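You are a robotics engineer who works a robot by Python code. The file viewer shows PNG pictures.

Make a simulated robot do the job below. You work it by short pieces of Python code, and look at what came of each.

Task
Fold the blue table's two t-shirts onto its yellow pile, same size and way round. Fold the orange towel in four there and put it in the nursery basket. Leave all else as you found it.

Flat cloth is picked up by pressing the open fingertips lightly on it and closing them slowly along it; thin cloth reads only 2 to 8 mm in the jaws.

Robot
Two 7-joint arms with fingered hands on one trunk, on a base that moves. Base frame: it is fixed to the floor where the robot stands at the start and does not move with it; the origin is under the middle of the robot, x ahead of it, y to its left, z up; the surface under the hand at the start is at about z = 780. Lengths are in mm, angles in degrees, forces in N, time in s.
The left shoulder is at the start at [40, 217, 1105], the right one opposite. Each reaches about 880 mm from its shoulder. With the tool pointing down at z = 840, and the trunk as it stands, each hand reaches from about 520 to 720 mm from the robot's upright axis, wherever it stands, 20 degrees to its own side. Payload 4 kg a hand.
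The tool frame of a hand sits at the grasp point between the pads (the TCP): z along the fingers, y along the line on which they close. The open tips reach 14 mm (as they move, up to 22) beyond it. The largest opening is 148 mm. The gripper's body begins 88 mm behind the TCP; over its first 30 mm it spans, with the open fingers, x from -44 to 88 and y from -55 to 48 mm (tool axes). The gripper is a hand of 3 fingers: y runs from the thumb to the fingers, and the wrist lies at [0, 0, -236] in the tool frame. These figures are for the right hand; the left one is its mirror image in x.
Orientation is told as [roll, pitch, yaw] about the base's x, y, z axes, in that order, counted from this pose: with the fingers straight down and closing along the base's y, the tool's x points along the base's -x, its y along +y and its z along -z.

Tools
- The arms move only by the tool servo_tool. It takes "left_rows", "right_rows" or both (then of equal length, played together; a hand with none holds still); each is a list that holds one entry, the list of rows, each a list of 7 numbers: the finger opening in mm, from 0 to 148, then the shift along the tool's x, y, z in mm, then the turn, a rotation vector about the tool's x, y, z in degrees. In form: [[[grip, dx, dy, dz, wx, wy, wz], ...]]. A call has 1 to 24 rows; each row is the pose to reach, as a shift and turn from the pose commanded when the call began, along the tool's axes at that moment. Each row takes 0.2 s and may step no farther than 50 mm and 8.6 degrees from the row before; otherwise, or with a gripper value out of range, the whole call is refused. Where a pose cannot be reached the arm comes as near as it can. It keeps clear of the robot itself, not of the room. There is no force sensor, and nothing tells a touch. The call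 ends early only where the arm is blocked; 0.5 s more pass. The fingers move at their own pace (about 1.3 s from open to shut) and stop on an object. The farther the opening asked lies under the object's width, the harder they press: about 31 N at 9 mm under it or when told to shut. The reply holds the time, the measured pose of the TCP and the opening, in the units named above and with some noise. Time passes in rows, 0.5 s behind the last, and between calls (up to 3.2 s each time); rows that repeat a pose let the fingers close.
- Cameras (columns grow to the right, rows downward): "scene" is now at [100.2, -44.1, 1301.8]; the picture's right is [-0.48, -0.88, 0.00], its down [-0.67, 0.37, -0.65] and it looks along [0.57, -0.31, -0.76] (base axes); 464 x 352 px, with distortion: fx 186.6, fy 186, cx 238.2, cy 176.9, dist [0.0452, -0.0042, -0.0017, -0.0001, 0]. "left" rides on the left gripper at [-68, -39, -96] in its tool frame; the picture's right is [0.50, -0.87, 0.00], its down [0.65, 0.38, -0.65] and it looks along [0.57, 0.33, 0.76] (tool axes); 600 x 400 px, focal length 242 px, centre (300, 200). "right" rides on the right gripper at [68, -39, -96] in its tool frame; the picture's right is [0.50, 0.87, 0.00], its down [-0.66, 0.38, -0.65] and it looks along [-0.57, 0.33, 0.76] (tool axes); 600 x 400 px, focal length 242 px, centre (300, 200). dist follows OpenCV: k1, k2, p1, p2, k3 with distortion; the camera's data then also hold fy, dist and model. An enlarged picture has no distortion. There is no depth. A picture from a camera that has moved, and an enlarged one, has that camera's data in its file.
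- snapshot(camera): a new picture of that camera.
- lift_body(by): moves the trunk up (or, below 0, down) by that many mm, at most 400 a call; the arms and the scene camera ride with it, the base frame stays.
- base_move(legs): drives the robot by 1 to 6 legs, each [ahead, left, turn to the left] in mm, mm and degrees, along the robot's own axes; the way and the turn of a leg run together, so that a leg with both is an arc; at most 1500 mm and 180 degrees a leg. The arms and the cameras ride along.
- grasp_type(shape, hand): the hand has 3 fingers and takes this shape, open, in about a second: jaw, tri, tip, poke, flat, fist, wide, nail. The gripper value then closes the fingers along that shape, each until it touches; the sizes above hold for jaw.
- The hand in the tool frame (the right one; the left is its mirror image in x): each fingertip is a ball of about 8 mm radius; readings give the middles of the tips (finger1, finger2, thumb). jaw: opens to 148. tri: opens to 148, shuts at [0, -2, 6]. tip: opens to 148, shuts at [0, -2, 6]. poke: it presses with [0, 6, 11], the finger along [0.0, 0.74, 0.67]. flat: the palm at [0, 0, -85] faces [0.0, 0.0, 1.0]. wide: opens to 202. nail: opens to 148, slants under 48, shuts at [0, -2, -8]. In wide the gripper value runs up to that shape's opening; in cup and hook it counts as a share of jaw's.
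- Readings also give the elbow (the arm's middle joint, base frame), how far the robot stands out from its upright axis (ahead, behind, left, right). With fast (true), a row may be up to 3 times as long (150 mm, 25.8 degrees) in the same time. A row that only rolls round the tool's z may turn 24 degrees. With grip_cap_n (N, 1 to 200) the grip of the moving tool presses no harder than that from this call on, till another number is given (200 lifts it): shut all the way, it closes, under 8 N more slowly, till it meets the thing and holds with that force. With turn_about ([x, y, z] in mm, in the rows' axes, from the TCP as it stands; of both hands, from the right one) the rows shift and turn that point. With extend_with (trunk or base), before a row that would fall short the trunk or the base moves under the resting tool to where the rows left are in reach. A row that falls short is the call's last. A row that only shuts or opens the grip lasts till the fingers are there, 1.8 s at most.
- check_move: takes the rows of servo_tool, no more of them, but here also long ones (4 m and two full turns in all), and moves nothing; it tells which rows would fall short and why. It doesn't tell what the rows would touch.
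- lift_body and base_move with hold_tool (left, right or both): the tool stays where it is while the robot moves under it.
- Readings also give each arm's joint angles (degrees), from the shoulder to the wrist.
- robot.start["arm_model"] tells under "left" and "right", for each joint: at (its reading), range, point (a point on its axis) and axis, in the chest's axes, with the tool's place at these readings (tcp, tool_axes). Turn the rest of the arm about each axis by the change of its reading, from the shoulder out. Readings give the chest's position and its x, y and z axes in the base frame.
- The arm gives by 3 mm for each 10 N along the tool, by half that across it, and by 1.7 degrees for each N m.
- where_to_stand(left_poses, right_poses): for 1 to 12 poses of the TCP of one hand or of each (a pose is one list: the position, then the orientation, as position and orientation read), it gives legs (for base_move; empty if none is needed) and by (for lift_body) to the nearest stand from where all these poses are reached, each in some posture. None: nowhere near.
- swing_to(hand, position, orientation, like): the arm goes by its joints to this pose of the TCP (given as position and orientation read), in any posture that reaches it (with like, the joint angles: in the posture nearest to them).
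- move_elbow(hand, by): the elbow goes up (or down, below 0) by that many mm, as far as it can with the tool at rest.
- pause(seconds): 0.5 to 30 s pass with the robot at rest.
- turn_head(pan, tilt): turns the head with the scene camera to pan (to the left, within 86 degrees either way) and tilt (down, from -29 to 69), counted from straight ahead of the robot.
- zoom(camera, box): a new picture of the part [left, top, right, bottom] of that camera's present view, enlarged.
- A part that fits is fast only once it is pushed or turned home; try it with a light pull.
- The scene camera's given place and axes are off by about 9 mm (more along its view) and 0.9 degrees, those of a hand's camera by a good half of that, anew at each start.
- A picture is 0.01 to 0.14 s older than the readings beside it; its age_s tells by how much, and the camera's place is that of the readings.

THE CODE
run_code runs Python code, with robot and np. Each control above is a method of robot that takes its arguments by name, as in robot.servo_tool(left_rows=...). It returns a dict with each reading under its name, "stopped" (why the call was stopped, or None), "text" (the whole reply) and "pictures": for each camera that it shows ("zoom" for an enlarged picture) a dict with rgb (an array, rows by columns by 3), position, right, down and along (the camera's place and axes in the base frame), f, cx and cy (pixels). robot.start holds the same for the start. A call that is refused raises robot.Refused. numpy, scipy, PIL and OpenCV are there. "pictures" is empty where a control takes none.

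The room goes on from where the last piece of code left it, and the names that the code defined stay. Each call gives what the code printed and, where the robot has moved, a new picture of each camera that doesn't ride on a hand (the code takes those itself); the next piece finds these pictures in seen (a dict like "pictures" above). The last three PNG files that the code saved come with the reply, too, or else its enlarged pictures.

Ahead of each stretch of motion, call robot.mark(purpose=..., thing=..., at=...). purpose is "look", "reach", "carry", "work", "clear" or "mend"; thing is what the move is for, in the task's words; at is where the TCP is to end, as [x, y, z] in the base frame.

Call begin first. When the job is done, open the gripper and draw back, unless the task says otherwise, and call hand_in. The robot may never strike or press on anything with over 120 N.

Request:
begin()

```text
The code runs in /workdir/runs/start0.
t: 0.0
left_position: [447.8, -64.3, 1001.0]
left_orientation: [0.2, 0.0, -0.1]
left_grip_width: 147.8
left_shape: jaw
left_fingertips: [[-71.2, 40.7, 6.0], [71.0, 40.7, 6.2], [0.6, -81.7, 6.0]]
left_joint angles: [104.4, 3.6, -84.4, 87.9, -116.7, 119.6, -44.9]
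left_elbow: [394.0, 210.0, 1199.0]
right_position: [340.1, -391.6, 1025.7]
right_orientation: [0.1, 0.0, -0.1]
right_grip_width: 147.8
right_shape: jaw
right_fingertips: [[71.0, 41.1, 5.5], [-71.3, 41.1, 6.5], [-0.2, -82.5, 6.2]]
right_joint angles: [-10.1, 117.1, 22.1, 120.8, -93.9, 102.6, 95.4]
right_elbow: [98.0, -537.0, 1274.1]
trunk travel left (down, up): [-275.0, 231.0]
robot x, y, heading: [1.7, -3.6, 0.0]
stands out: [540.0, 280.0, 280.0, 620.0]
chest position: [4.2, -2.3, 1104.2]
chest axes: [[1.0, 0.0, -0.0038], [0.0, 1.0, 0.0021], [0.0038, -0.0021, 1.0]]
head pan, tilt: [-28.9, 49.3]
at 0 s; pictures: scene
```

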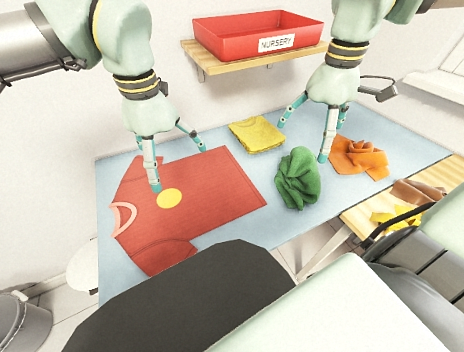

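```python
from PIL import Image
print(robot.start.keys())
s=robot.start['pictures']['scene']
print({k:v for k,v in s.items() if k!='rgb'})
print(robot.start['text'])
def save(p,name,scale=1):
    im=Image.fromarray(np.asarray(p['rgb']).astype(np.uint8))
    if scale!=1: im=im.resize((int(im.width*scale),int(im.height*scale)),Image.LANCZOS)
    im.save(name)
save(s,'scene.png',3)
l=robot.snapshot(camera='left'); r=robot.snapshot(camera='right')
save(l['pictures']['left'],'l.png',2); save(r['pictures']['right'],'r.png',2)
print({k:v for k,v in l['pictures']['left'].items() if k!='rgb'})
```

```text
dict_keys(['stopped', 'text', 't', 'left_position', 'left_orientation', 'left_grip_width', 'left_shape', 'left_fingertips', 'left_joint angles', 'left_elbow', 'right_position', 'right_orientation', 'right_grip_width', 'right_shape', 'right_fingertips', 'right_joint angles', 'right_elbow', 'trunk travel left (down, up)', 'robot x, y, heading', 'stands out', 'chest position', 'chest axes', 'head pan, tilt', 'pictures', 'arm_model'])
{'position': array([ 100.2,  -44.1, 1301.8]), 'right': array([-0.4826, -0.8758,  0.    ]), 'down': array([-0.667 ,  0.3675, -0.6482]), 'along': array([ 0.5677, -0.3128, -0.7615]), 'f': 186.6, 'cx': 238.2, 'cy': 176.9, 'fy': 186.0, 'dist': array([ 0.0452, -0.0042, -0.0017, -0.0001,  0.    ]), 'model': 'radial', 'age_s': 0.041}
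t: 0.0
left_position: [447.8, -64.3, 1001.0]
left_orientation: [0.2, 0.0, -0.1]
left_grip_width: 147.8
left_shape: jaw
left_fingertips: [[-71.2, 40.7, 6.0], [71.0, 40.7, 6.2], [0.6, -81.7, 6.0]]
left_joint angles: [104.4, 3.6, -84.4, 87.9, -116.7, 119.6, -44.9]
left_elbow: [394.0, 210.0, 1199.0]
right_position: [340.1, -391.6, 1025.7]
right_orientation: [0.1, 0.0, -0.1]
right_grip_width: 147.8
right_shape: jaw
right_fingertips: [[71.0, 41.1, 5.5], [-71.3, 41.1, 6.5], [-0.2, -82.5, 6.2]]
right_joint angles: [-10.1, 117.1, 22.1, 120.8, -93.9, 102.6, 95.4]
right_elbow: [98.0, -537.0, 1274.1]
trunk travel left (down, up): [-275.0, 231.0]
robot x, y, heading: [1.7, -3.6, 0.0]
stands out: [540.0, 280.0, 280.0, 620.0]
chest position: [4.2, -2.3, 1104.2]
chest axes: [[1.0, 0.0, -0.0038], [0.0, 1.0, 0.0021], [0.0038, -0.0021, 1.0]]
head pan, tilt: [-28.9, 49.3]
{'position': array([ 516. , -103.5, 1097.3]), 'right': array([-0.5011, -0.8654, -0.0036]), 'down': array([-0.6543,  0.3761,  0.6561]), 'along': array([-0.5664,  0.3311, -0.7547]), 'f': 242.4, 'cx': 300.0, 'cy': 200.0, 'age_s': 0.032}
at 0 s; pictures: scene.png, l.png, r.png
```

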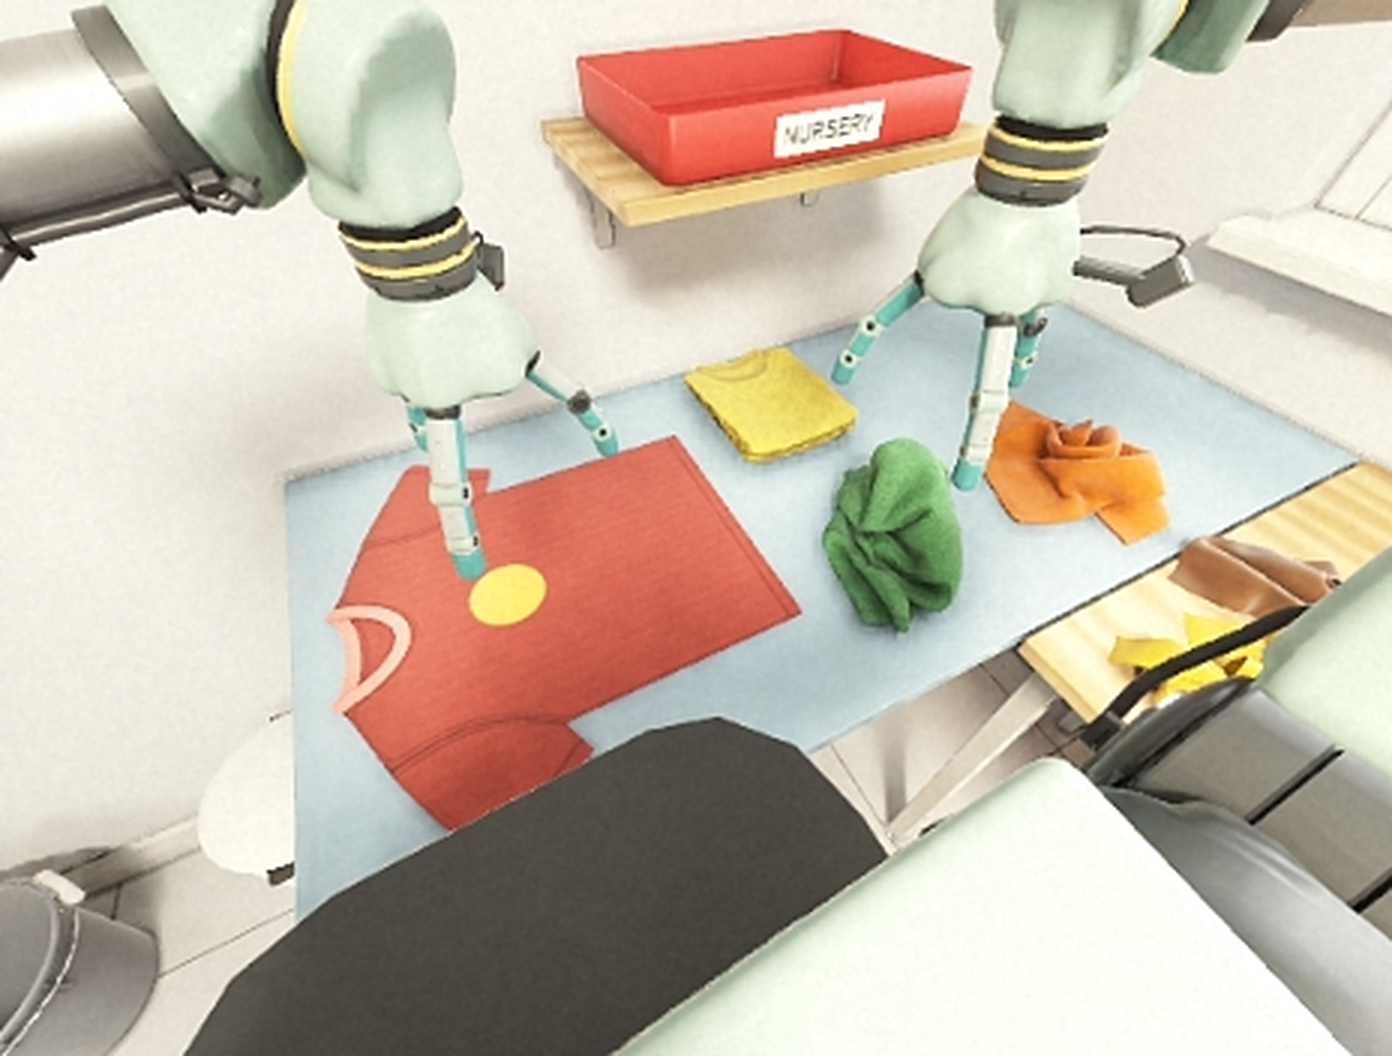

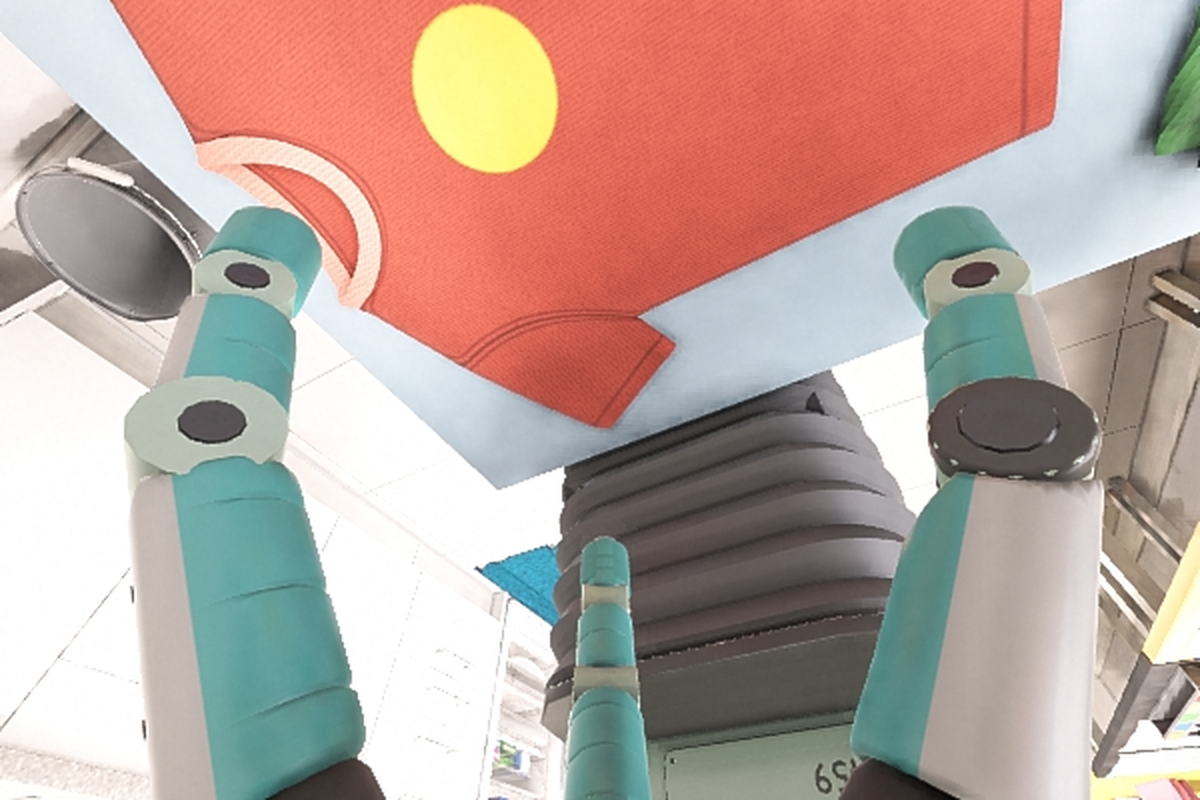

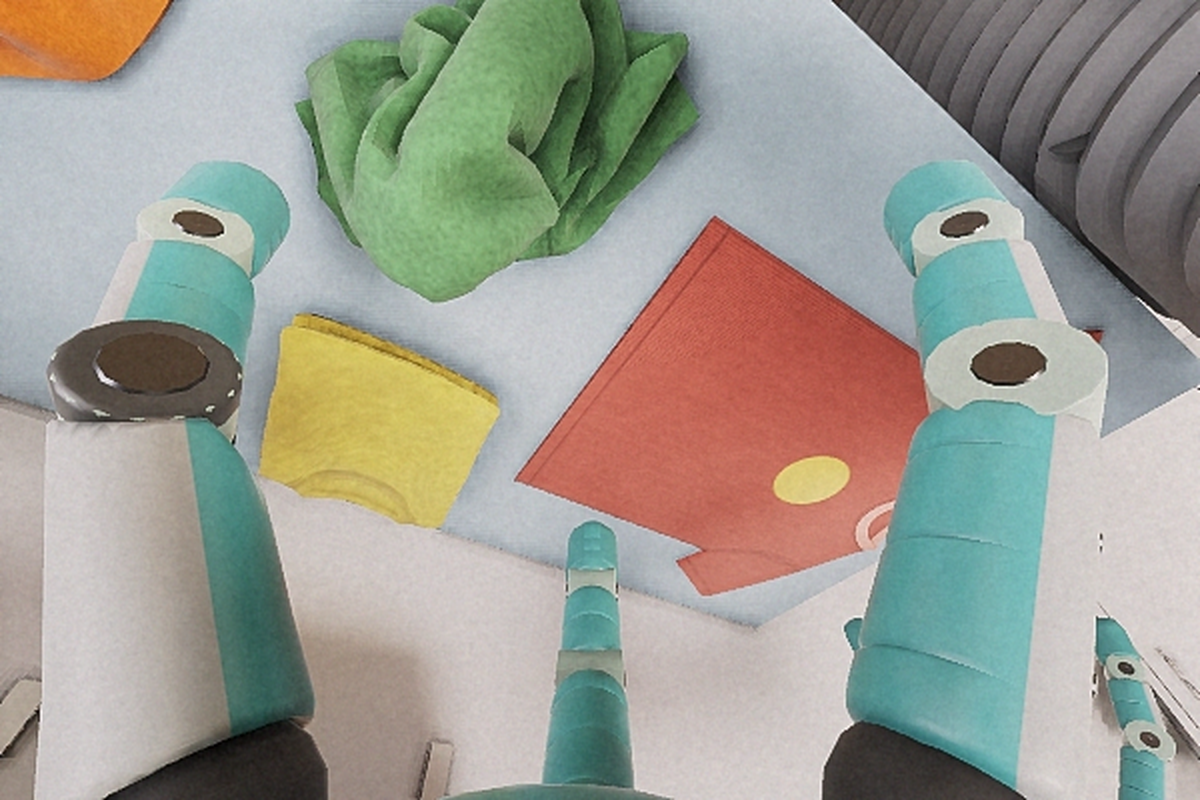

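```python
import cv2
def proj(p,P):
    P=np.asarray(P,float); d=P-np.asarray(p['position'])
    z=d@np.asarray(p['along']); x=d@np.asarray(p['right'])/z; y=d@np.asarray(p['down'])/z
    if p.get('dist') is not None:
        k1,k2,p1,p2,k3=p['dist']; r2=x*x+y*y; rad=1+k1*r2+k2*r2*r2+k3*r2**3
        bad=r2>4.5
        x,y=x*rad+2*p1*x*y+p2*(r2+2*x*x), y*rad+p1*(r2+2*y*y)+2*p2*x*y
        x=np.where(bad,1e3,x)
    u=p['f']*x+p['cx']; v=p.get('fy',p['f'])*y+p['cy']
    u=np.where(z>1,u,-1e4)
    return np.stack([u,v],-1)
def ray(p,u,v):
    x=(u-p['cx'])/p['f']; y=(v-p['cy'])/p.get('fy',p['f'])
    if p.get('dist') is not None:
        q=cv2.undistortPoints(np.array([[[x,y]]],float),np.eye(3),np.array(p['dist'],float))[0,0]; x,y=q
    d=np.asarray(p['along'])+x*np.asarray(p['right'])+y*np.asarray(p['down'])
    return d/np.linalg.norm(d)
def onz(p,u,v,z=780):
    d=ray(p,u,v); o=np.asarray(p['position']); return o+d*(z-o[2])/d[2]
def tri(obs):
    A=np.zeros((3,3));b=np.zeros(3)
    for p,u,v in obs:
        d=ray(p,u,v);M=np.eye(3)-np.outer(d,d);A+=M;b+=M@np.asarray(p['position'])
    X=np.linalg.solve(A,b)
    res=[float(np.linalg.norm(np.cross(X-np.asarray(p['position']),ray(p,u,v)))) for p,u,v in obs]
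    return X.round(1),np.round(res,1)
def top(p,name=None,xr=(100,850),yr=(-1100,350),z=780,s=1.0,grid=100):
    # picture: up=+x, left=+y
    xs=np.arange(xr[1],xr[0],-1/s); ys=np.arange(yr[1],yr[0],-1/s)
    X,Y=np.meshgrid(xs,ys,indexing='ij')
    uv=proj(p,np.stack([X,Y,np.full_like(X,z)],-1)).astype(np.float32)
    im=cv2.remap(np.asarray(p['rgb']).astype(np.uint8),uv[...,0],uv[...,1],cv2.INTER_CUBIC)
    im=np.ascontiguousarray(im)
    if grid:
        ov=im.copy()
        for x in range(int(np.ceil(xr[0]/grid))*grid,int(xr[1]),grid):
            r=int((xr[1]-x)*s); cv2.line(ov,(0,r),(im.shape[1],r),(0,0,255),1); cv2.putText(im,str(x),(2,r-2),0,0.45,(0,0,255),1); cv2.putText(ov,str(x),(2,r-2),0,0.45,(0,0,255),1)
        for y in range(int(np.ceil(yr[0]/grid))*grid,int(yr[1]),grid):
            c=int((yr[1]-y)*s); cv2.line(ov,(c,0),(c,im.shape[0]),(0,0,255),1); cv2.putText(im,str(y),(c+2,12),0,0.45,(0,0,255),1); cv2.putText(ov,str(y),(c+2,12),0,0.45,(0,0,255),1)
        im=cv2.addWeighted(im,0.7,ov,0.3,0)
    if name: Image.fromarray(im).save(name)
    return im
S0=robot.start['pictures']['scene'];L0=l['pictures']['left'];R0=r['pictures']['right']
top(S0,'t_s.png');top(L0,'t_l.png');top(R0,'t_r.png')
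print(robot.start['arm_model'])
```

```text
{'left': {'at': [104.35, 3.61, -84.37, 87.87, -116.67, 119.6, -44.92], 'range': [[-66.0, 170.0], [-23.0, 147.0], [-147.0, 147.0], [2.0, 144.0], [-164.0, 164.0], [-164.0, 164.0], [-172.0, 172.0]], 'point': [[35.8, 148.7, 0.7], [35.8, 218.8, 0.5], [141.7, 225.8, 28.0], [389.7, 212.1, 95.5], [425.0, 127.2, 113.8], [438.6, -59.8, 136.8], [439.0, -59.9, 81.8]], 'axis': [[0.0, -1.0, 0.0021], [-0.2515, 0.002, 0.9679], [-0.9659, -0.0634, -0.2509], [0.2563, -0.1, -0.9614], [-0.0717, 0.9899, -0.122], [0.6104, 0.6115, 0.5034], [-0.0067, 0.0014, 1.0]], 'slides': [False, False, False, False, False, False, False], 'tcp': [440.2, -60.2, -98.8], 'tool_axes': [[-1.0, 0.0011, -0.0068], [0.0011, 1.0, -0.0014], [0.0067, -0.0014, -1.0]]}, 'right': {'at': [-10.07, 117.06, 22.15, 120.84, -93.91, 102.56, 95.45], 'range': [[-66.0, 170.0], [-23.0, 147.0], [-147.0, 147.0], [2.0, 144.0], [-164.0, 164.0], [-164.0, 164.0], [-172.0, 172.0]], 'point': [[35.8, -144.1, 1.3], [35.8, -214.3, 1.4], [44.4, -311.8, 50.7], [93.4, -534.0, 170.9], [180.9, -500.7, 177.8], [330.6, -386.7, 162.1], [331.0, -386.9, 107.1]], 'axis': [[0.0, -1.0, 0.0021], [-0.9852, 0.0004, 0.1712], [0.0779, -0.8896, 0.45], [-0.2302, 0.4231, 0.8763], [0.7929, 0.6036, -0.0831], [-0.0771, 0.8607, -0.5033], [0.0072, -0.0029, -1.0]], 'slides': [False, False, False, False, False, False, False], 'tcp': [332.3, -387.4, -73.6], 'tool_axes': [[-1.0, 0.0016, -0.0072], [0.0017, 1.0, -0.0029], [0.0072, -0.0029, -1.0]]}}
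at 0 s; pictures: t_s.png, t_l.png, t_r.png
```

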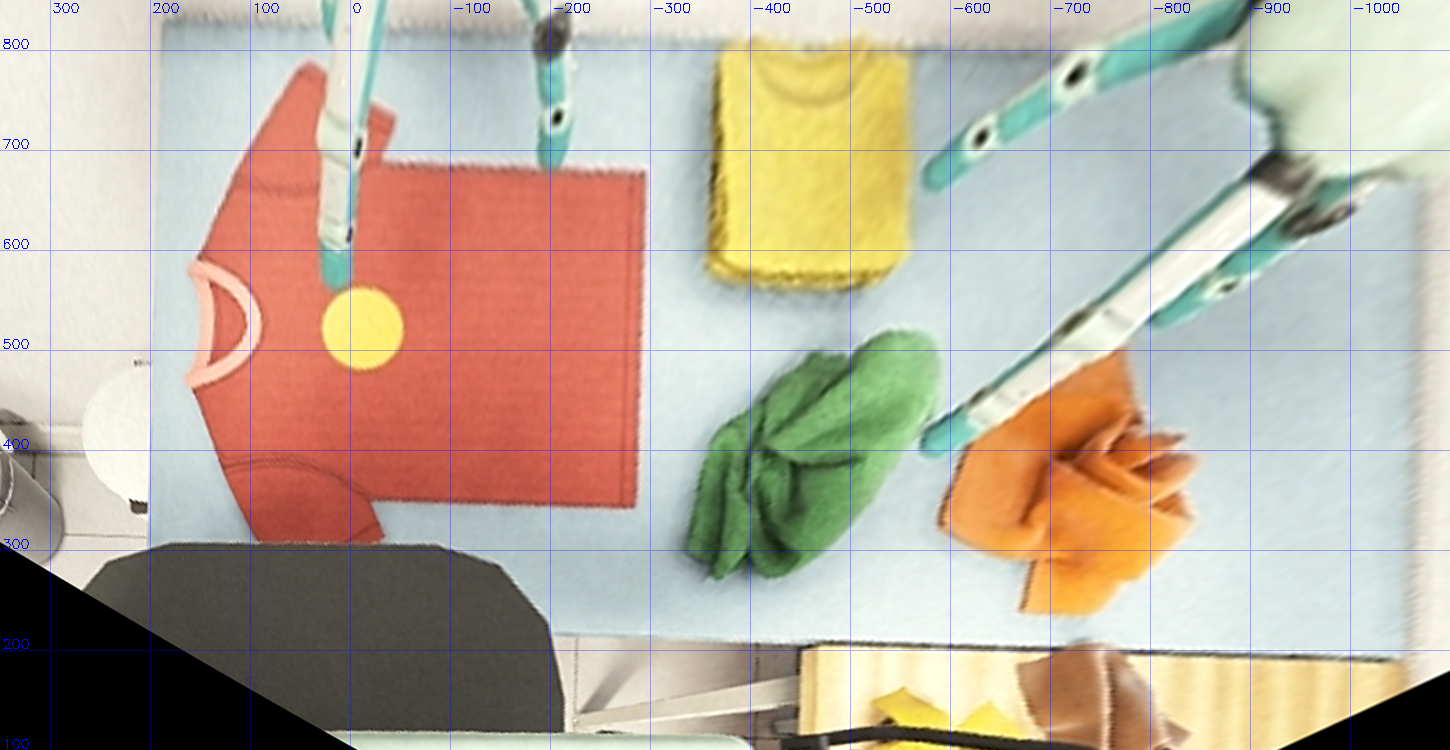

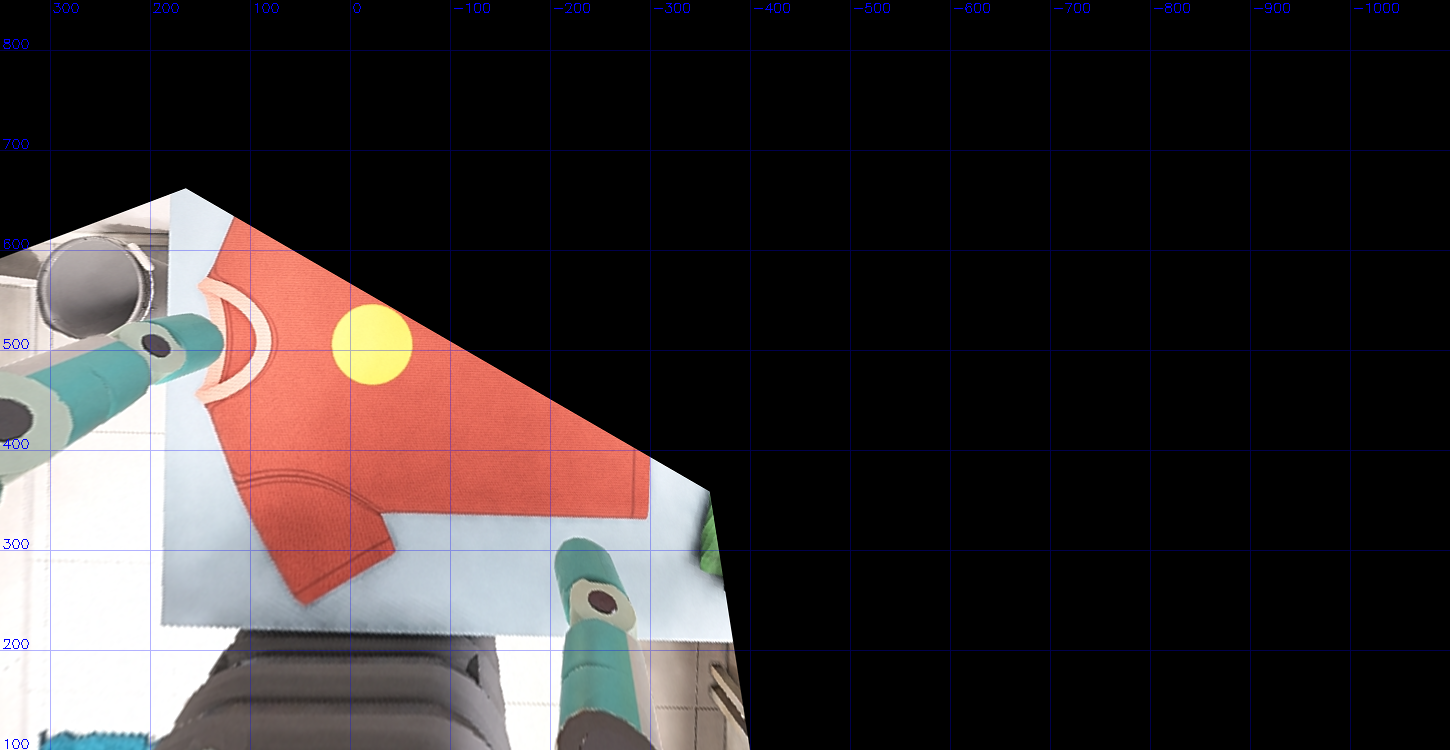

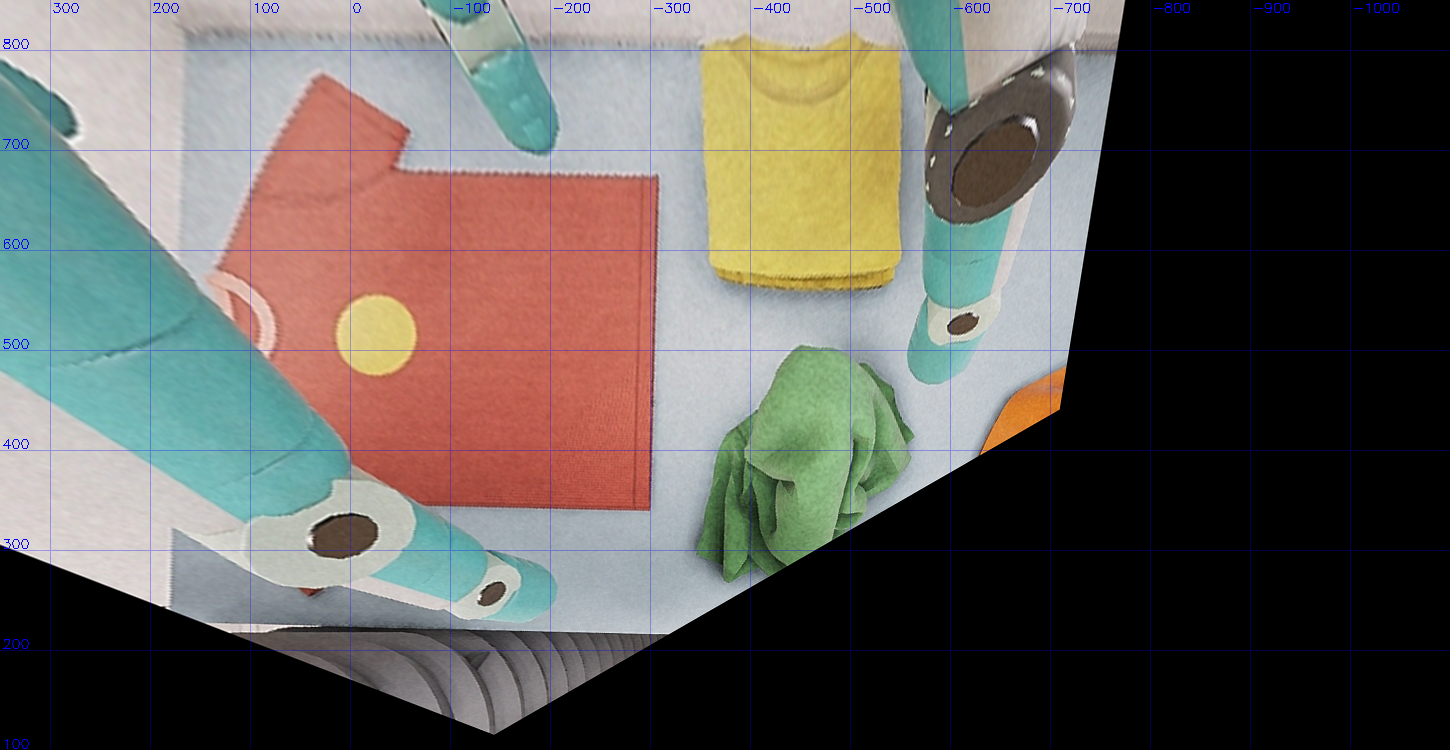

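```python
def zoom(cam,box,name=None,scale=1):
    z=robot.zoom(camera=cam,box=list(box))['pictures']['zoom']
    if name: save(z,name,scale)
    return z
z1=zoom('scene',[215,100,300,165],'z1.png')
z2=zoom('right',[110,140,270,280],'z2.png')
z3=zoom('scene',[260,120,400,225],'z3.png')
print(z1['rgb'].shape,z2['rgb'].shape,{k:v for k,v in z1.items() if k!='rgb'})
```

```text
(354, 464, 3) (400, 600, 3) {'position': array([ 100.2,  -44.1, 1301.8]), 'right': array([-0.4826, -0.8758,  0.    ]), 'down': array([-0.667 ,  0.3675, -0.6482]), 'along': array([ 0.5677, -0.3128, -0.7615]), 'f': 1022.9, 'cx': 126.9, 'cy': 418.8, 'age_s': 0.041}
at 0 s; pictures: z1.png, z2.png, z3.png
```

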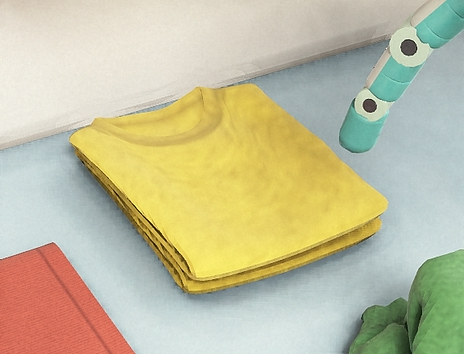

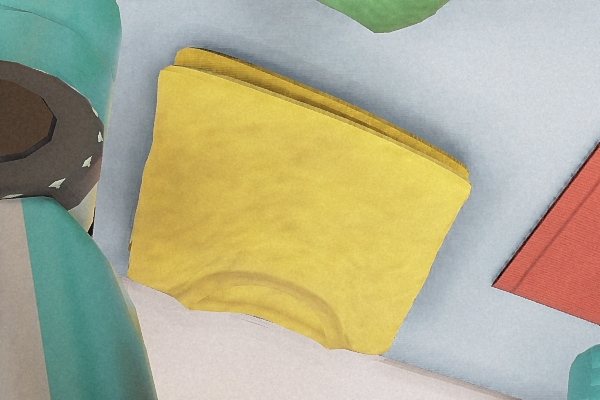

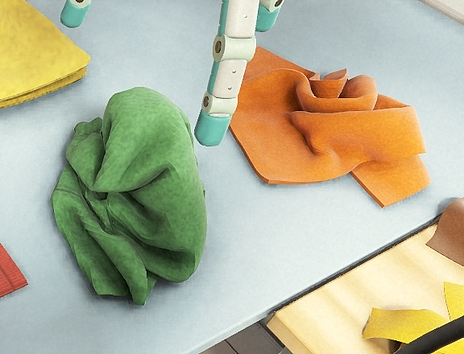

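```python
def onx(p,u,v,x):
    d=ray(p,u,v); o=np.asarray(p['position']); return o+d*(x-o[0])/d[0]
za=zoom('scene',[170,0,340,95],'za.png',2)
zb=zoom('left',[80,40,220,170],'zb.png',2)
zc=zoom('right',[300,90,400,160],'zc.png',2)
print(za['rgb'].shape)
print('shelf back left',onx(S0,543/3,122/3,818).round())
for nm,(u,v) in dict(bl=(543,122),fl=(620,205),r=(985,135)).items():
    zz=onx(S0,543/3,122/3,818)[2]; print(nm,onz(S0,u/3,v/3,zz).round())
# table height by triangulation
print(tri([(L0,485/2,88/2),(R0,811/2,480/2)]), tri([(L0,1053/2,125/2),(R0,715/2,216/2)]), tri([(L0,485/2,88/2),(S0,508/3,594/3)]),tri([(R0,811/2,480/2),(S0,508/3,594/3)]))
```

```text
(354, 464, 3)
shelf back left [ 818. -234. 1120.]
bl [ 818. -234. 1120.]
fl [ 580. -220. 1120.]
r [ 559. -604. 1120.]
(array([510.9, -26.4, 782.6]), array([2.5, 2.5])) (array([ 335.9, -297. ,  784.6]), array([4.2, 4.2])) (array([510.4, -19.4, 787. ]), array([6.4, 6.4])) (array([523.5, -12.5, 770.7]), array([2., 2.]))
at 0 s; pictures: za.png, zb.png, zc.png
```

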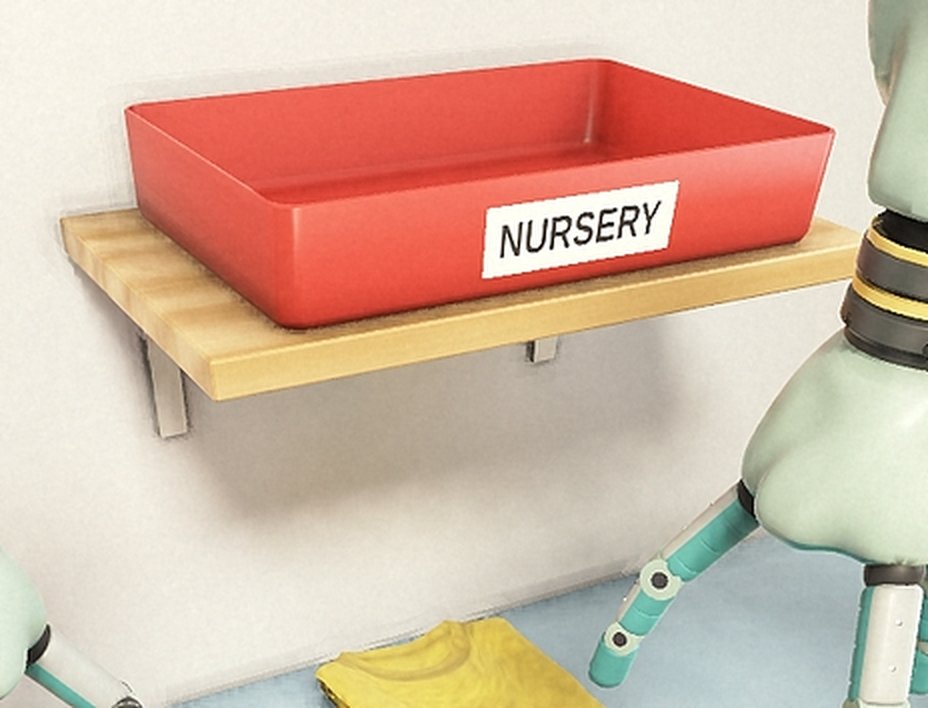

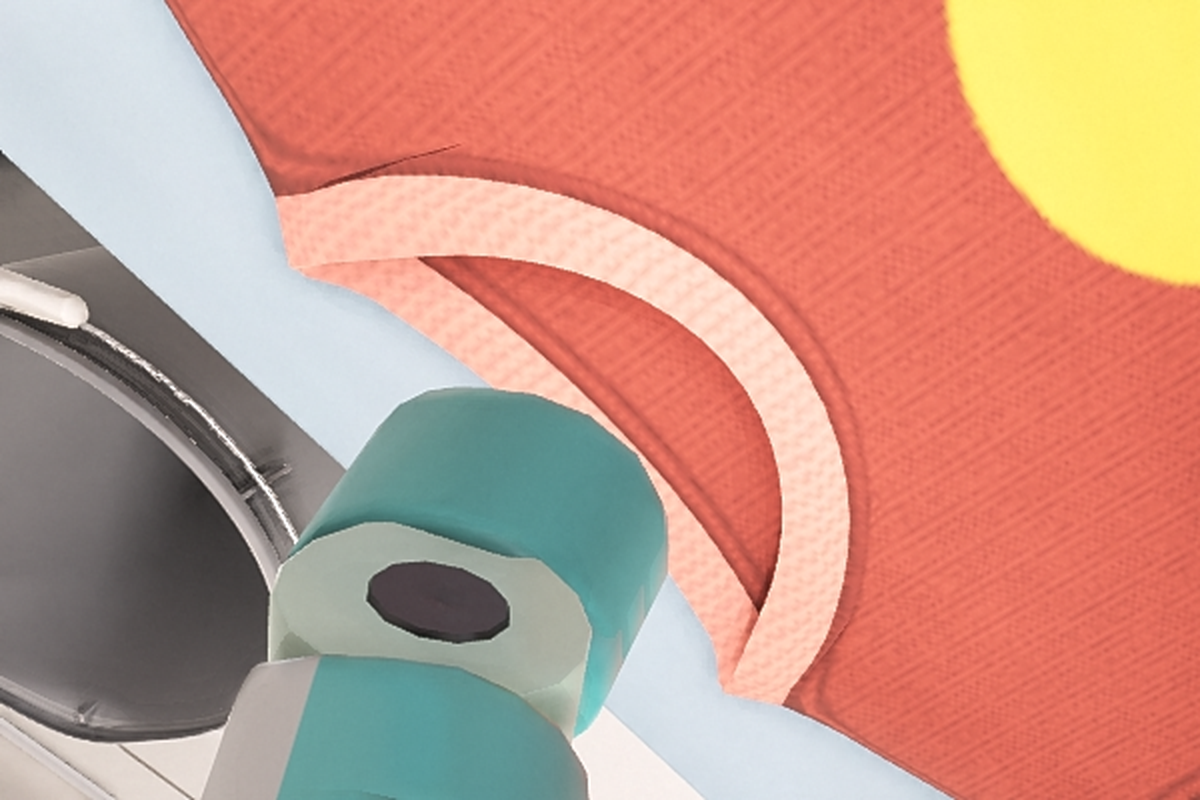

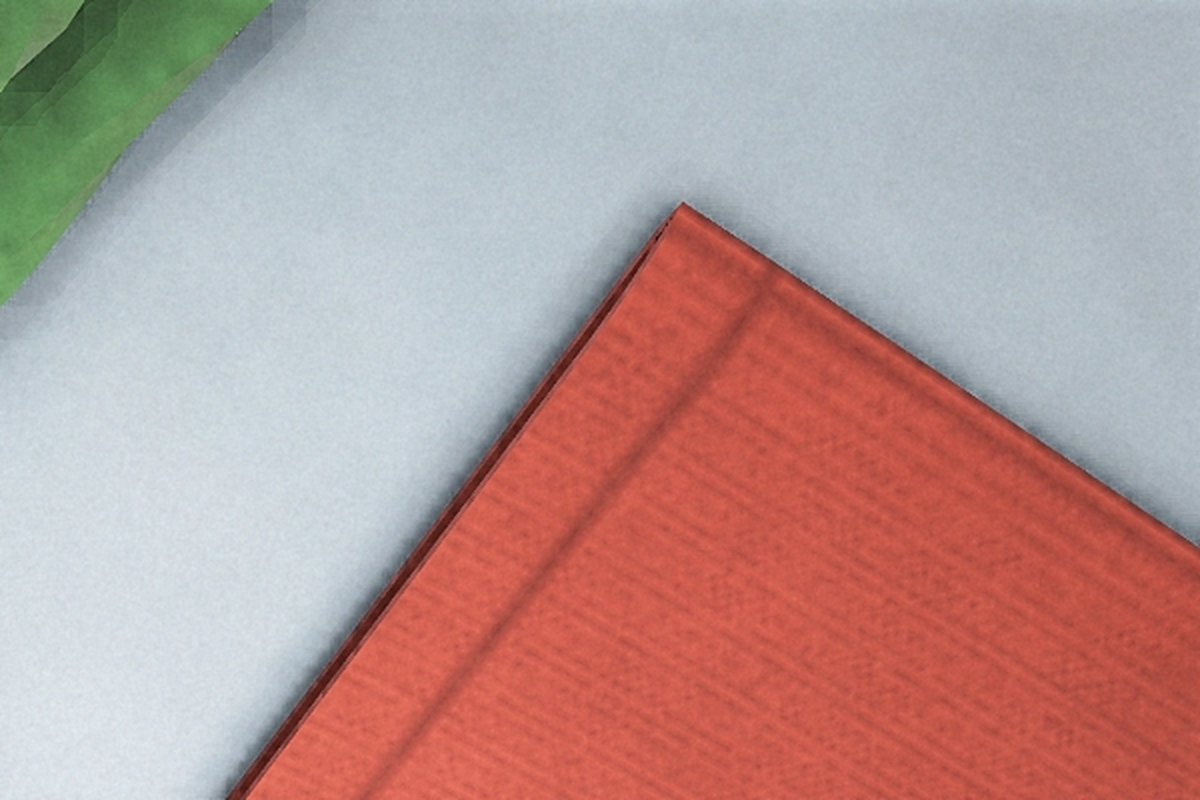

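```python
import time
robot.mark(purpose='look',thing='the blue table and the room beside it',at=[340,-392,1026])
t0=time.time()
h=robot.turn_head(pan=-80,tilt=50)
print(time.time()-t0); print(h['text'])
S1=h['pictures']['scene'] if h['pictures'] else robot.snapshot(camera='scene')['pictures']['scene']
zoom('scene',[0,0,464,352],'s.png',2)
zoom('left',[440,60,600,400],'zl.png',2)
```

```text
1.9583077430725098
t: 1.6
left_position: [447.3, -64.4, 1000.7]
left_orientation: [0.2, 0.1, -0.1]
left_grip_width: 147.8
left_shape: jaw
left_fingertips: [[-71.2, 40.7, 6.0], [71.0, 40.7, 6.2], [0.6, -81.7, 6.0]]
left_joint angles: [104.3, 3.6, -84.4, 87.9, -116.6, 119.6, -44.9]
left_elbow: [394.0, 209.0, 1199.0]
right_position: [340.1, -392.1, 1025.5]
right_orientation: [0.1, 0.1, -0.1]
right_grip_width: 147.8
right_shape: jaw
right_fingertips: [[71.0, 41.1, 5.5], [-71.3, 41.1, 6.5], [-0.2, -82.5, 6.2]]
right_joint angles: [-10.1, 117.0, 22.1, 120.7, -93.9, 102.6, 95.3]
right_elbow: [98.0, -537.0, 1273.0]
trunk travel left (down, up): [-275.0, 231.0]
robot x, y, heading: [1.7, -3.6, 0.0]
stands out: [540.0, 280.0, 280.0, 620.0]
chest position: [4.2, -2.3, 1104.2]
chest axes: [[1.0, 0.0, -0.0038], [0.0, 1.0, 0.0021], [0.0038, -0.0021, 1.0]]
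head pan, tilt: [-79.9, 50.0]
at 2 s; pictures: scene, s.png, zl.png
```

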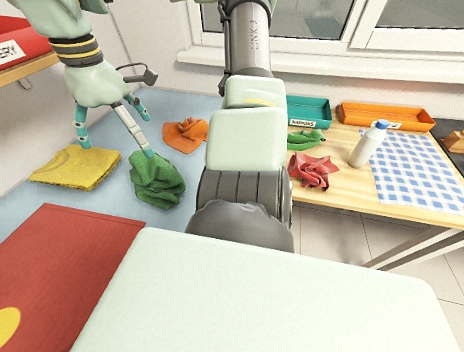

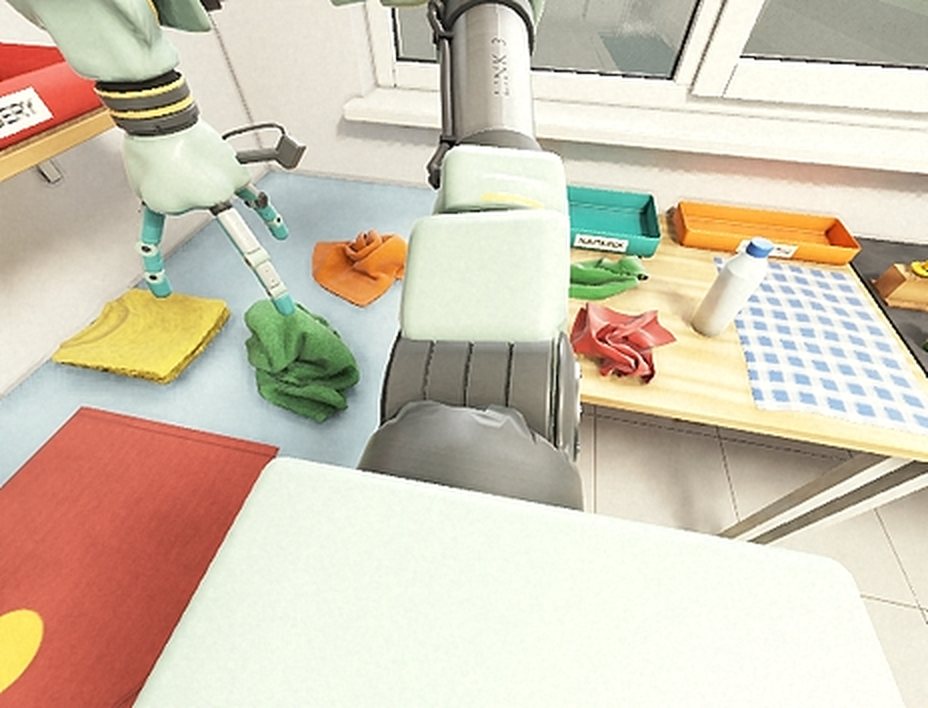

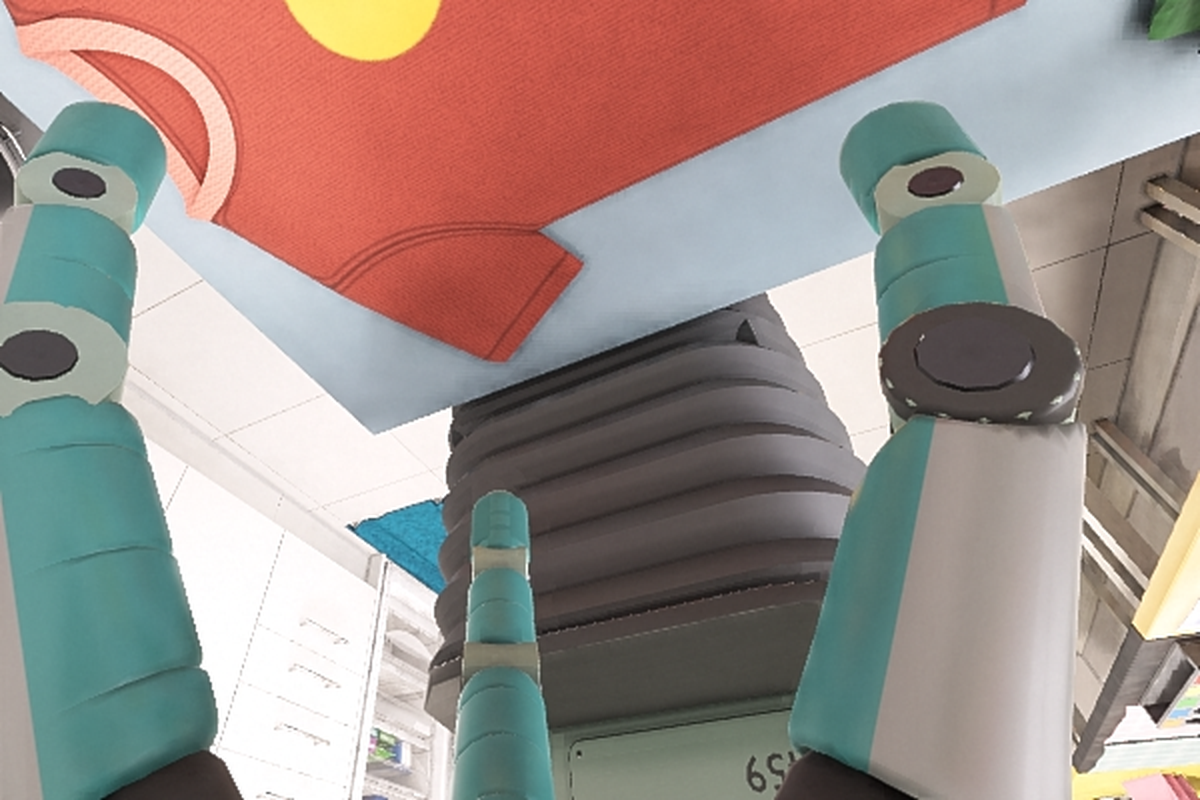

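```python
from scipy.spatial.transform import Rotation as Ro, Slerp
from scipy.interpolate import PchipInterpolator
R0m=np.diag([-1.,1,-1])
def Rrpy(o): return Ro.from_euler('xyz',o,degrees=True).as_matrix()@R0m
def rpy(R): return Ro.from_matrix(R@R0m).as_euler('xyz',degrees=True)
def Rt(yaw=0,tilt=0,az=0):
    # spin 'yaw' about vertical, then lean so that the fingers point toward azimuth az by tilt
    a=np.radians(az); ax=np.array([np.sin(a),-np.cos(a),0])
    return Ro.from_rotvec(ax*np.radians(tilt)).as_matrix()@Rrpy([0,0,yaw])
AM=robot.start['arm_model']
def rodr(a,t):
    K=np.array([[0,-a[2],a[1]],[a[2],0,-a[0]],[-a[1],a[0],0]]); return np.eye(3)+np.sin(t)*K+(1-np.cos(t))*K@K
_M={h:dict(at=np.array(AM[h]['at']),pt=np.array(AM[h]['point']),ax=np.array(AM[h]['axis'])/np.linalg.norm(AM[h]['axis'],axis=1)[:,None],rg=np.array(AM[h]['range']),tcp=np.array(AM[h]['tcp']),R=np.array(AM[h]['tool_axes']).T) for h in AM}
def fk(h,q,ch):
    m=_M[h]; R=ch[1].copy(); t=ch[0].copy(); P=[];A=[]
    for i in range(7):
        P.append(R@m['pt'][i]+t); A.append(R@m['ax'][i])
        Ri=rodr(m['ax'][i],np.radians(q[i]-m['at'][i]))
        t=t+R@(m['pt'][i]-Ri@m['pt'][i]); R=R@Ri
    return R@m['tcp']+t,R@m['R'],np.array(P),np.array(A)
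def chest(rd): return np.array(rd['chest position'],float),np.array(rd['chest axes'],float).T
def chest_at(x,y,hd,z=1104): return np.array([x,y,z],float)+Ro.from_euler('z',hd,degrees=True).apply([2.5,1.3,0]),Ro.from_euler('z',hd,degrees=True).as_matrix()
def ik(h,p,R,q0,ch,it=60,mg=3):
    q=np.array(q0,float); rg=_M[h]['rg']
    for k in range(it):
        pp,RR,P,A=fk(h,q,ch)
        e=np.r_[p-pp,200*Ro.from_matrix(R@RR.T).as_rotvec()]
        if np.linalg.norm(e)<0.3: break
        J=np.vstack([np.cross(A,pp-P).T,200*A.T])
        w=np.ones(7)
        for _ in range(3):
            Jw=J*w; dq=w*(Jw.T@np.linalg.solve(Jw@Jw.T+100*np.eye(6),e))
            dq=np.degrees(dq); dq*=min(1,15/max(1e-9,abs(dq).max()))
            hit=((q+dq<rg[:,0]+mg)|(q+dq>rg[:,1]-mg))&(w>0)
            if not hit.any(): break
            w[hit]=0
        q=np.clip(q+dq,rg[:,0]+mg,rg[:,1]-mg)
    return q,np.linalg.norm(e)
ST=h
for hh in ('left','right'):
    p,R,P,A=fk(hh,ST[hh+'_joint angles'],chest(ST)); print(p.round(1),rpy(R).round(1),P.round())
CMD={hh:[np.array(robot.start[hh+'_position'],float),Rrpy([0,0,0]),148.] for hh in ('left','right')}
def rows_for(hh,poses,base=None):
    p0,R0_=(base or CMD[hh])[:2]; out=[]
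    for p,R,g in poses:
        out.append([float(g)]+list(map(float,R0_.T@(np.asarray(p)-p0)))+list(map(float,Ro.from_matrix(R0_.T@R).as_rotvec(degrees=True))))
    return out
for hh,p,R in [('left',[417,110,792],Rt(0)),('right',[410,-278,792],Rt(0)),('left',[260,45,792],Rt(0)),('right',[345,-285,792],Rt(0)),('right',[600,-280,792],Rt(0,25,0))]:
    c=robot.check_move(**{hh+'_rows':[rows_for(hh,[(p,R,50)])]})
    q,e=ik(hh,np.array(p,float),R,ST[hh+'_joint angles'],chest(ST))
    print(hh,p,c['text'],q.round(),round(e,1),fk(hh,q,chest(ST))[2][3].round())
print(c.keys())
```

```text
[ 443.5  -62.3 1003. ] [ 0.1 -0.1 -0.1] [[  40.  146. 1105.]
 [  40.  216. 1105.]
 [ 146.  223. 1132.]
 [ 394.  210. 1198.]
 [ 430.  125. 1216.]
 [ 443.  -63. 1239.]
 [ 443.  -62. 1184.]]
[ 336.4 -390.  1028.3] [ 0.  -0.1 -0.1] [[  40. -146. 1105.]
 [  40. -217. 1105.]
 [  49. -314. 1154.]
 [  98. -537. 1273.]
 [ 186. -504. 1280.]
 [ 336. -390. 1264.]
 [ 336. -390. 1209.]]
left [417, 110, 792] every row is in reach
left fingertips at the last pose, as now bent (base frame): [[487.0, 152.0, 788.0], [345.0, 153.0, 788.0], [416.0, 30.0, 787.0]] [  82.   32.  -94.  116. -133.  103.  -37.] 0.1 [ 363.  383. 1055.]
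right [410, -278, 792] every row is in reach
right fingertips at the last pose, as now bent (base frame): [[338.0, -236.0, 787.0], [480.0, -236.0, 788.0], [409.0, -359.0, 788.0]] [-59. 142.  26. 120. -99.  48. 143.] 0.0 [ 305. -434. 1235.]
left [260, 45, 792] left hand would fall short: row 1 (row 1: the arm would meet the robot's body; short by 26.0 mm and 0.0 degrees; the last pose is in reach with the trunk moved by -100.0 mm; with extend_with the robot looks for a place from which the rows are in reach)
left fingertips at the last pose, as now bent (base frame): [[330.0, 88.0, 787.0], [188.0, 88.0, 787.0], [259.0, -35.0, 787.0]] [  78.   17.  -97.  140. -143.  113.   -3.] 0.0 [ 389.  293. 1025.]
right [345, -285, 792] every row is in reach
right fingertips at the last pose, as now bent (base frame): [[273.0, -243.0, 787.0], [415.0, -243.0, 788.0], [344.0, -366.0, 787.0]] [ -61.  129.   32.  133. -117.   62.  150.] 0.2 [ 265. -489. 1201.]
right [600, -280, 792] right hand would fall short: row 1 (row 1: joint 1, 2 at its end (1 is at the shoulder); short by 6.0 mm and 0.0 degrees; another posture of the arm reaches the last pose; with extend_with the robot looks for a place from which the rows are in reach)
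right fingertips at the last pose, as now bent (base frame): [[537.0, -238.0, 758.0], [666.0, -238.0, 818.0], [602.0, -361.0, 788.0]] [ -54.  137.   21.  110. -121.   25.  161.] 81.0 [ 279. -457. 1244.]
dict_keys(['stopped', 'text', 'right hand would fall short', 'right fingertips at the last pose, as now bent (base frame)', 'pictures'])
at 2 s; pictures: scene
```

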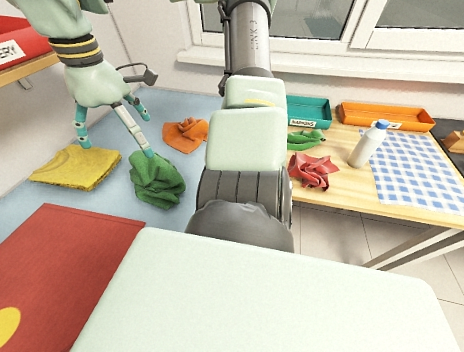

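```python
from scipy.optimize import least_squares
CAL={'scene':np.zeros(6),'left':np.zeros(6),'right':np.zeros(6)}
def corr(p,cam,c=None):
    c=CAL[cam] if c is None else c
    raw=p.get('raw',p)
    B=np.array([raw['right'],raw['down'],raw['along']],float).T
    q=dict(raw); q['raw']=raw; q['cam']=cam
    q['position']=np.asarray(raw['position'])+B@c[:3]
    B2=B@Ro.from_rotvec(c[3:],degrees=True).as_matrix()
    q['right'],q['down'],q['along']=B2.T
    return q
def px(U,V,s): return ((U+.5)/s-.5,(V+.5)/s-.5)
OBS=[]
def add(p,cam,s,d):
    for k,(U,V) in d.items(): OBS.append((p,cam,k,px(U,V,s)))
add(S0,'scene',3,dict(fh=(674,436),nh=(801,612),dot=(508,594),na=(568,720),ncl=(594,749),fcu=(411,466),fcl=(490,470),cf=(328,620),cn=(334,711),Tfl=(287,483),
   K1=(469,566),K2=(607,442),K3=(966,475),K4=(843,372),K5=(1021,376)))
add(L0,'left',2,dict(dot=(485,88),nh=(1053,125),na=(640,316),ncl=(675,343),ncu=(606,429),cf=(198,165),cn=(345,306),Tnl=(498,489)))
add(R0,'right',2,dict(dot=(811,480),nh=(715,216),fh=(515,481),fa=(703,548),fcl=(677,561),fcu=(705,596),Tfl=(757,629),ncu=(1103,331)))
add(S1,'scene',3*2/3,{})
KN=dict(K1=[376.8,-23.6,995],K2=[447.2,-146,995],K3=[269.1,-350.5,1020.2],K4=[411.4,-350.5,1019.2],K5=[340.3,-474.1,1019.5])
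ZP={}
def ba(verbose=True):
    keys=sorted({o[2] for o in OBS if o[2] not in KN})
    x0=[CAL['scene'],CAL['left'],CAL['right']]
    for k in keys:
        ob=[(o[0],*o[3]) for o in OBS if o[2]==k]
        x0.append(tri(ob)[0] if k[0]=='P' and len(ob)>1 else onz(*ob[0],783))
    x0=np.concatenate(x0)
    def f(x):
        c=dict(scene=x[:6],left=x[6:12],right=x[12:18]); r=[x[:3]/6,x[3:6]/.6,x[6:9]/3,x[9:12]/.35,x[12:15]/3,x[15:18]/.35]
        X={k:x[18+3*i:21+3*i] for i,k in enumerate(keys)}
        for k in keys:
            if k[0]!='P': r.append([(X[k][2]-(TZ if k[0]=='T' else TZ+3))/1.5])
        for p,cam,k,uv in OBS:
            P=np.array(KN[k]) if k in KN else X[k]
            sg=(1.2 if k in KN else .6)*max(1,(p['f']/250)**.7)
            r.append((proj(corr(p,cam,c[cam]),P)-uv)/sg)
        return np.concatenate(r)
    so=least_squares(f,x0,loss='soft_l1'); x=so.x
    CAL.update(scene=x[:6],left=x[6:12],right=x[12:18])
    X={k:x[18+3*i:21+3*i] for i,k in enumerate(keys)}
    if verbose:
        print({k:v.round(2) for k,v in CAL.items()},so.cost)
        for p,cam,k,uv in OBS:
            P=np.array(KN[k]) if k in KN else X[k]; e=proj(corr(p,cam),P)-uv
            if np.abs(e).max()>1.2*max(1,(p['f']/250)**.7): print('res',cam,k,e.round(1))
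    return X
TZ=780.
add(z2,'right',1,dict(Pnr=(160,68),Pnl=(470,183),Pfl=(383,355),Pcl=(330,349),Pcr=(190,310)))
add(z1,'scene',1,dict(Pnl=(196,276),Pnr=(387,206),Pfl=(70,137),Pcl=(97,118),Pcr=(198,87),fh=(53,242)))
X=ba()
for k,v in X.items(): print(k,v.round(1))
top(corr(z2,'right'),'t1.png',xr=(530,850),yr=(-620,-300),z=X['Pnl'][2],s=2.5,grid=50)
top(corr(z1,'scene'),'t2.png',xr=(530,850),yr=(-620,-300),z=X['Pnl'][2],s=2.5,grid=50);
```

```text
{'scene': array([10.21,  0.79,  8.  ,  0.25,  0.09, -0.47]), 'left': array([-0.59, -5.08,  0.23,  0.16,  0.15, -0.18]), 'right': array([2.76, 0.8 , 2.1 , 0.03, 0.01, 0.26])} 11.26116190111928
res scene K2 [-0.3  1.3]
res scene K5 [-2.4 -0.2]
Pcl [ 765.1 -392.8  811.1]
Pcr [ 766.1 -491.7  811.2]
Pfl [ 743.2 -357.   817.4]
Pnl [ 556.5 -363.9  810. ]
Pnr [ 559.9 -535.7  809.7]
Tfl [818.5 170.4 780. ]
Tnl [233.2 181.  780. ]
cf [567.8 145.7 783.5]
cn [457.6 146.7 782.8]
dot [513.2 -27.1 782.6]
fa [675.  -47.8 783. ]
fcl [716.6 -58.1 782.9]
fcu [771.9  30.1 783.1]
fh [ 670.1 -304.3  782.8]
na [344.6 -36.7 783.7]
ncl [309.2 -48.9 782.9]
ncu [255.6  42.3 783.2]
nh [ 339.3 -295.6  782.9]
at 2 s; pictures: t1.png, t2.png
```

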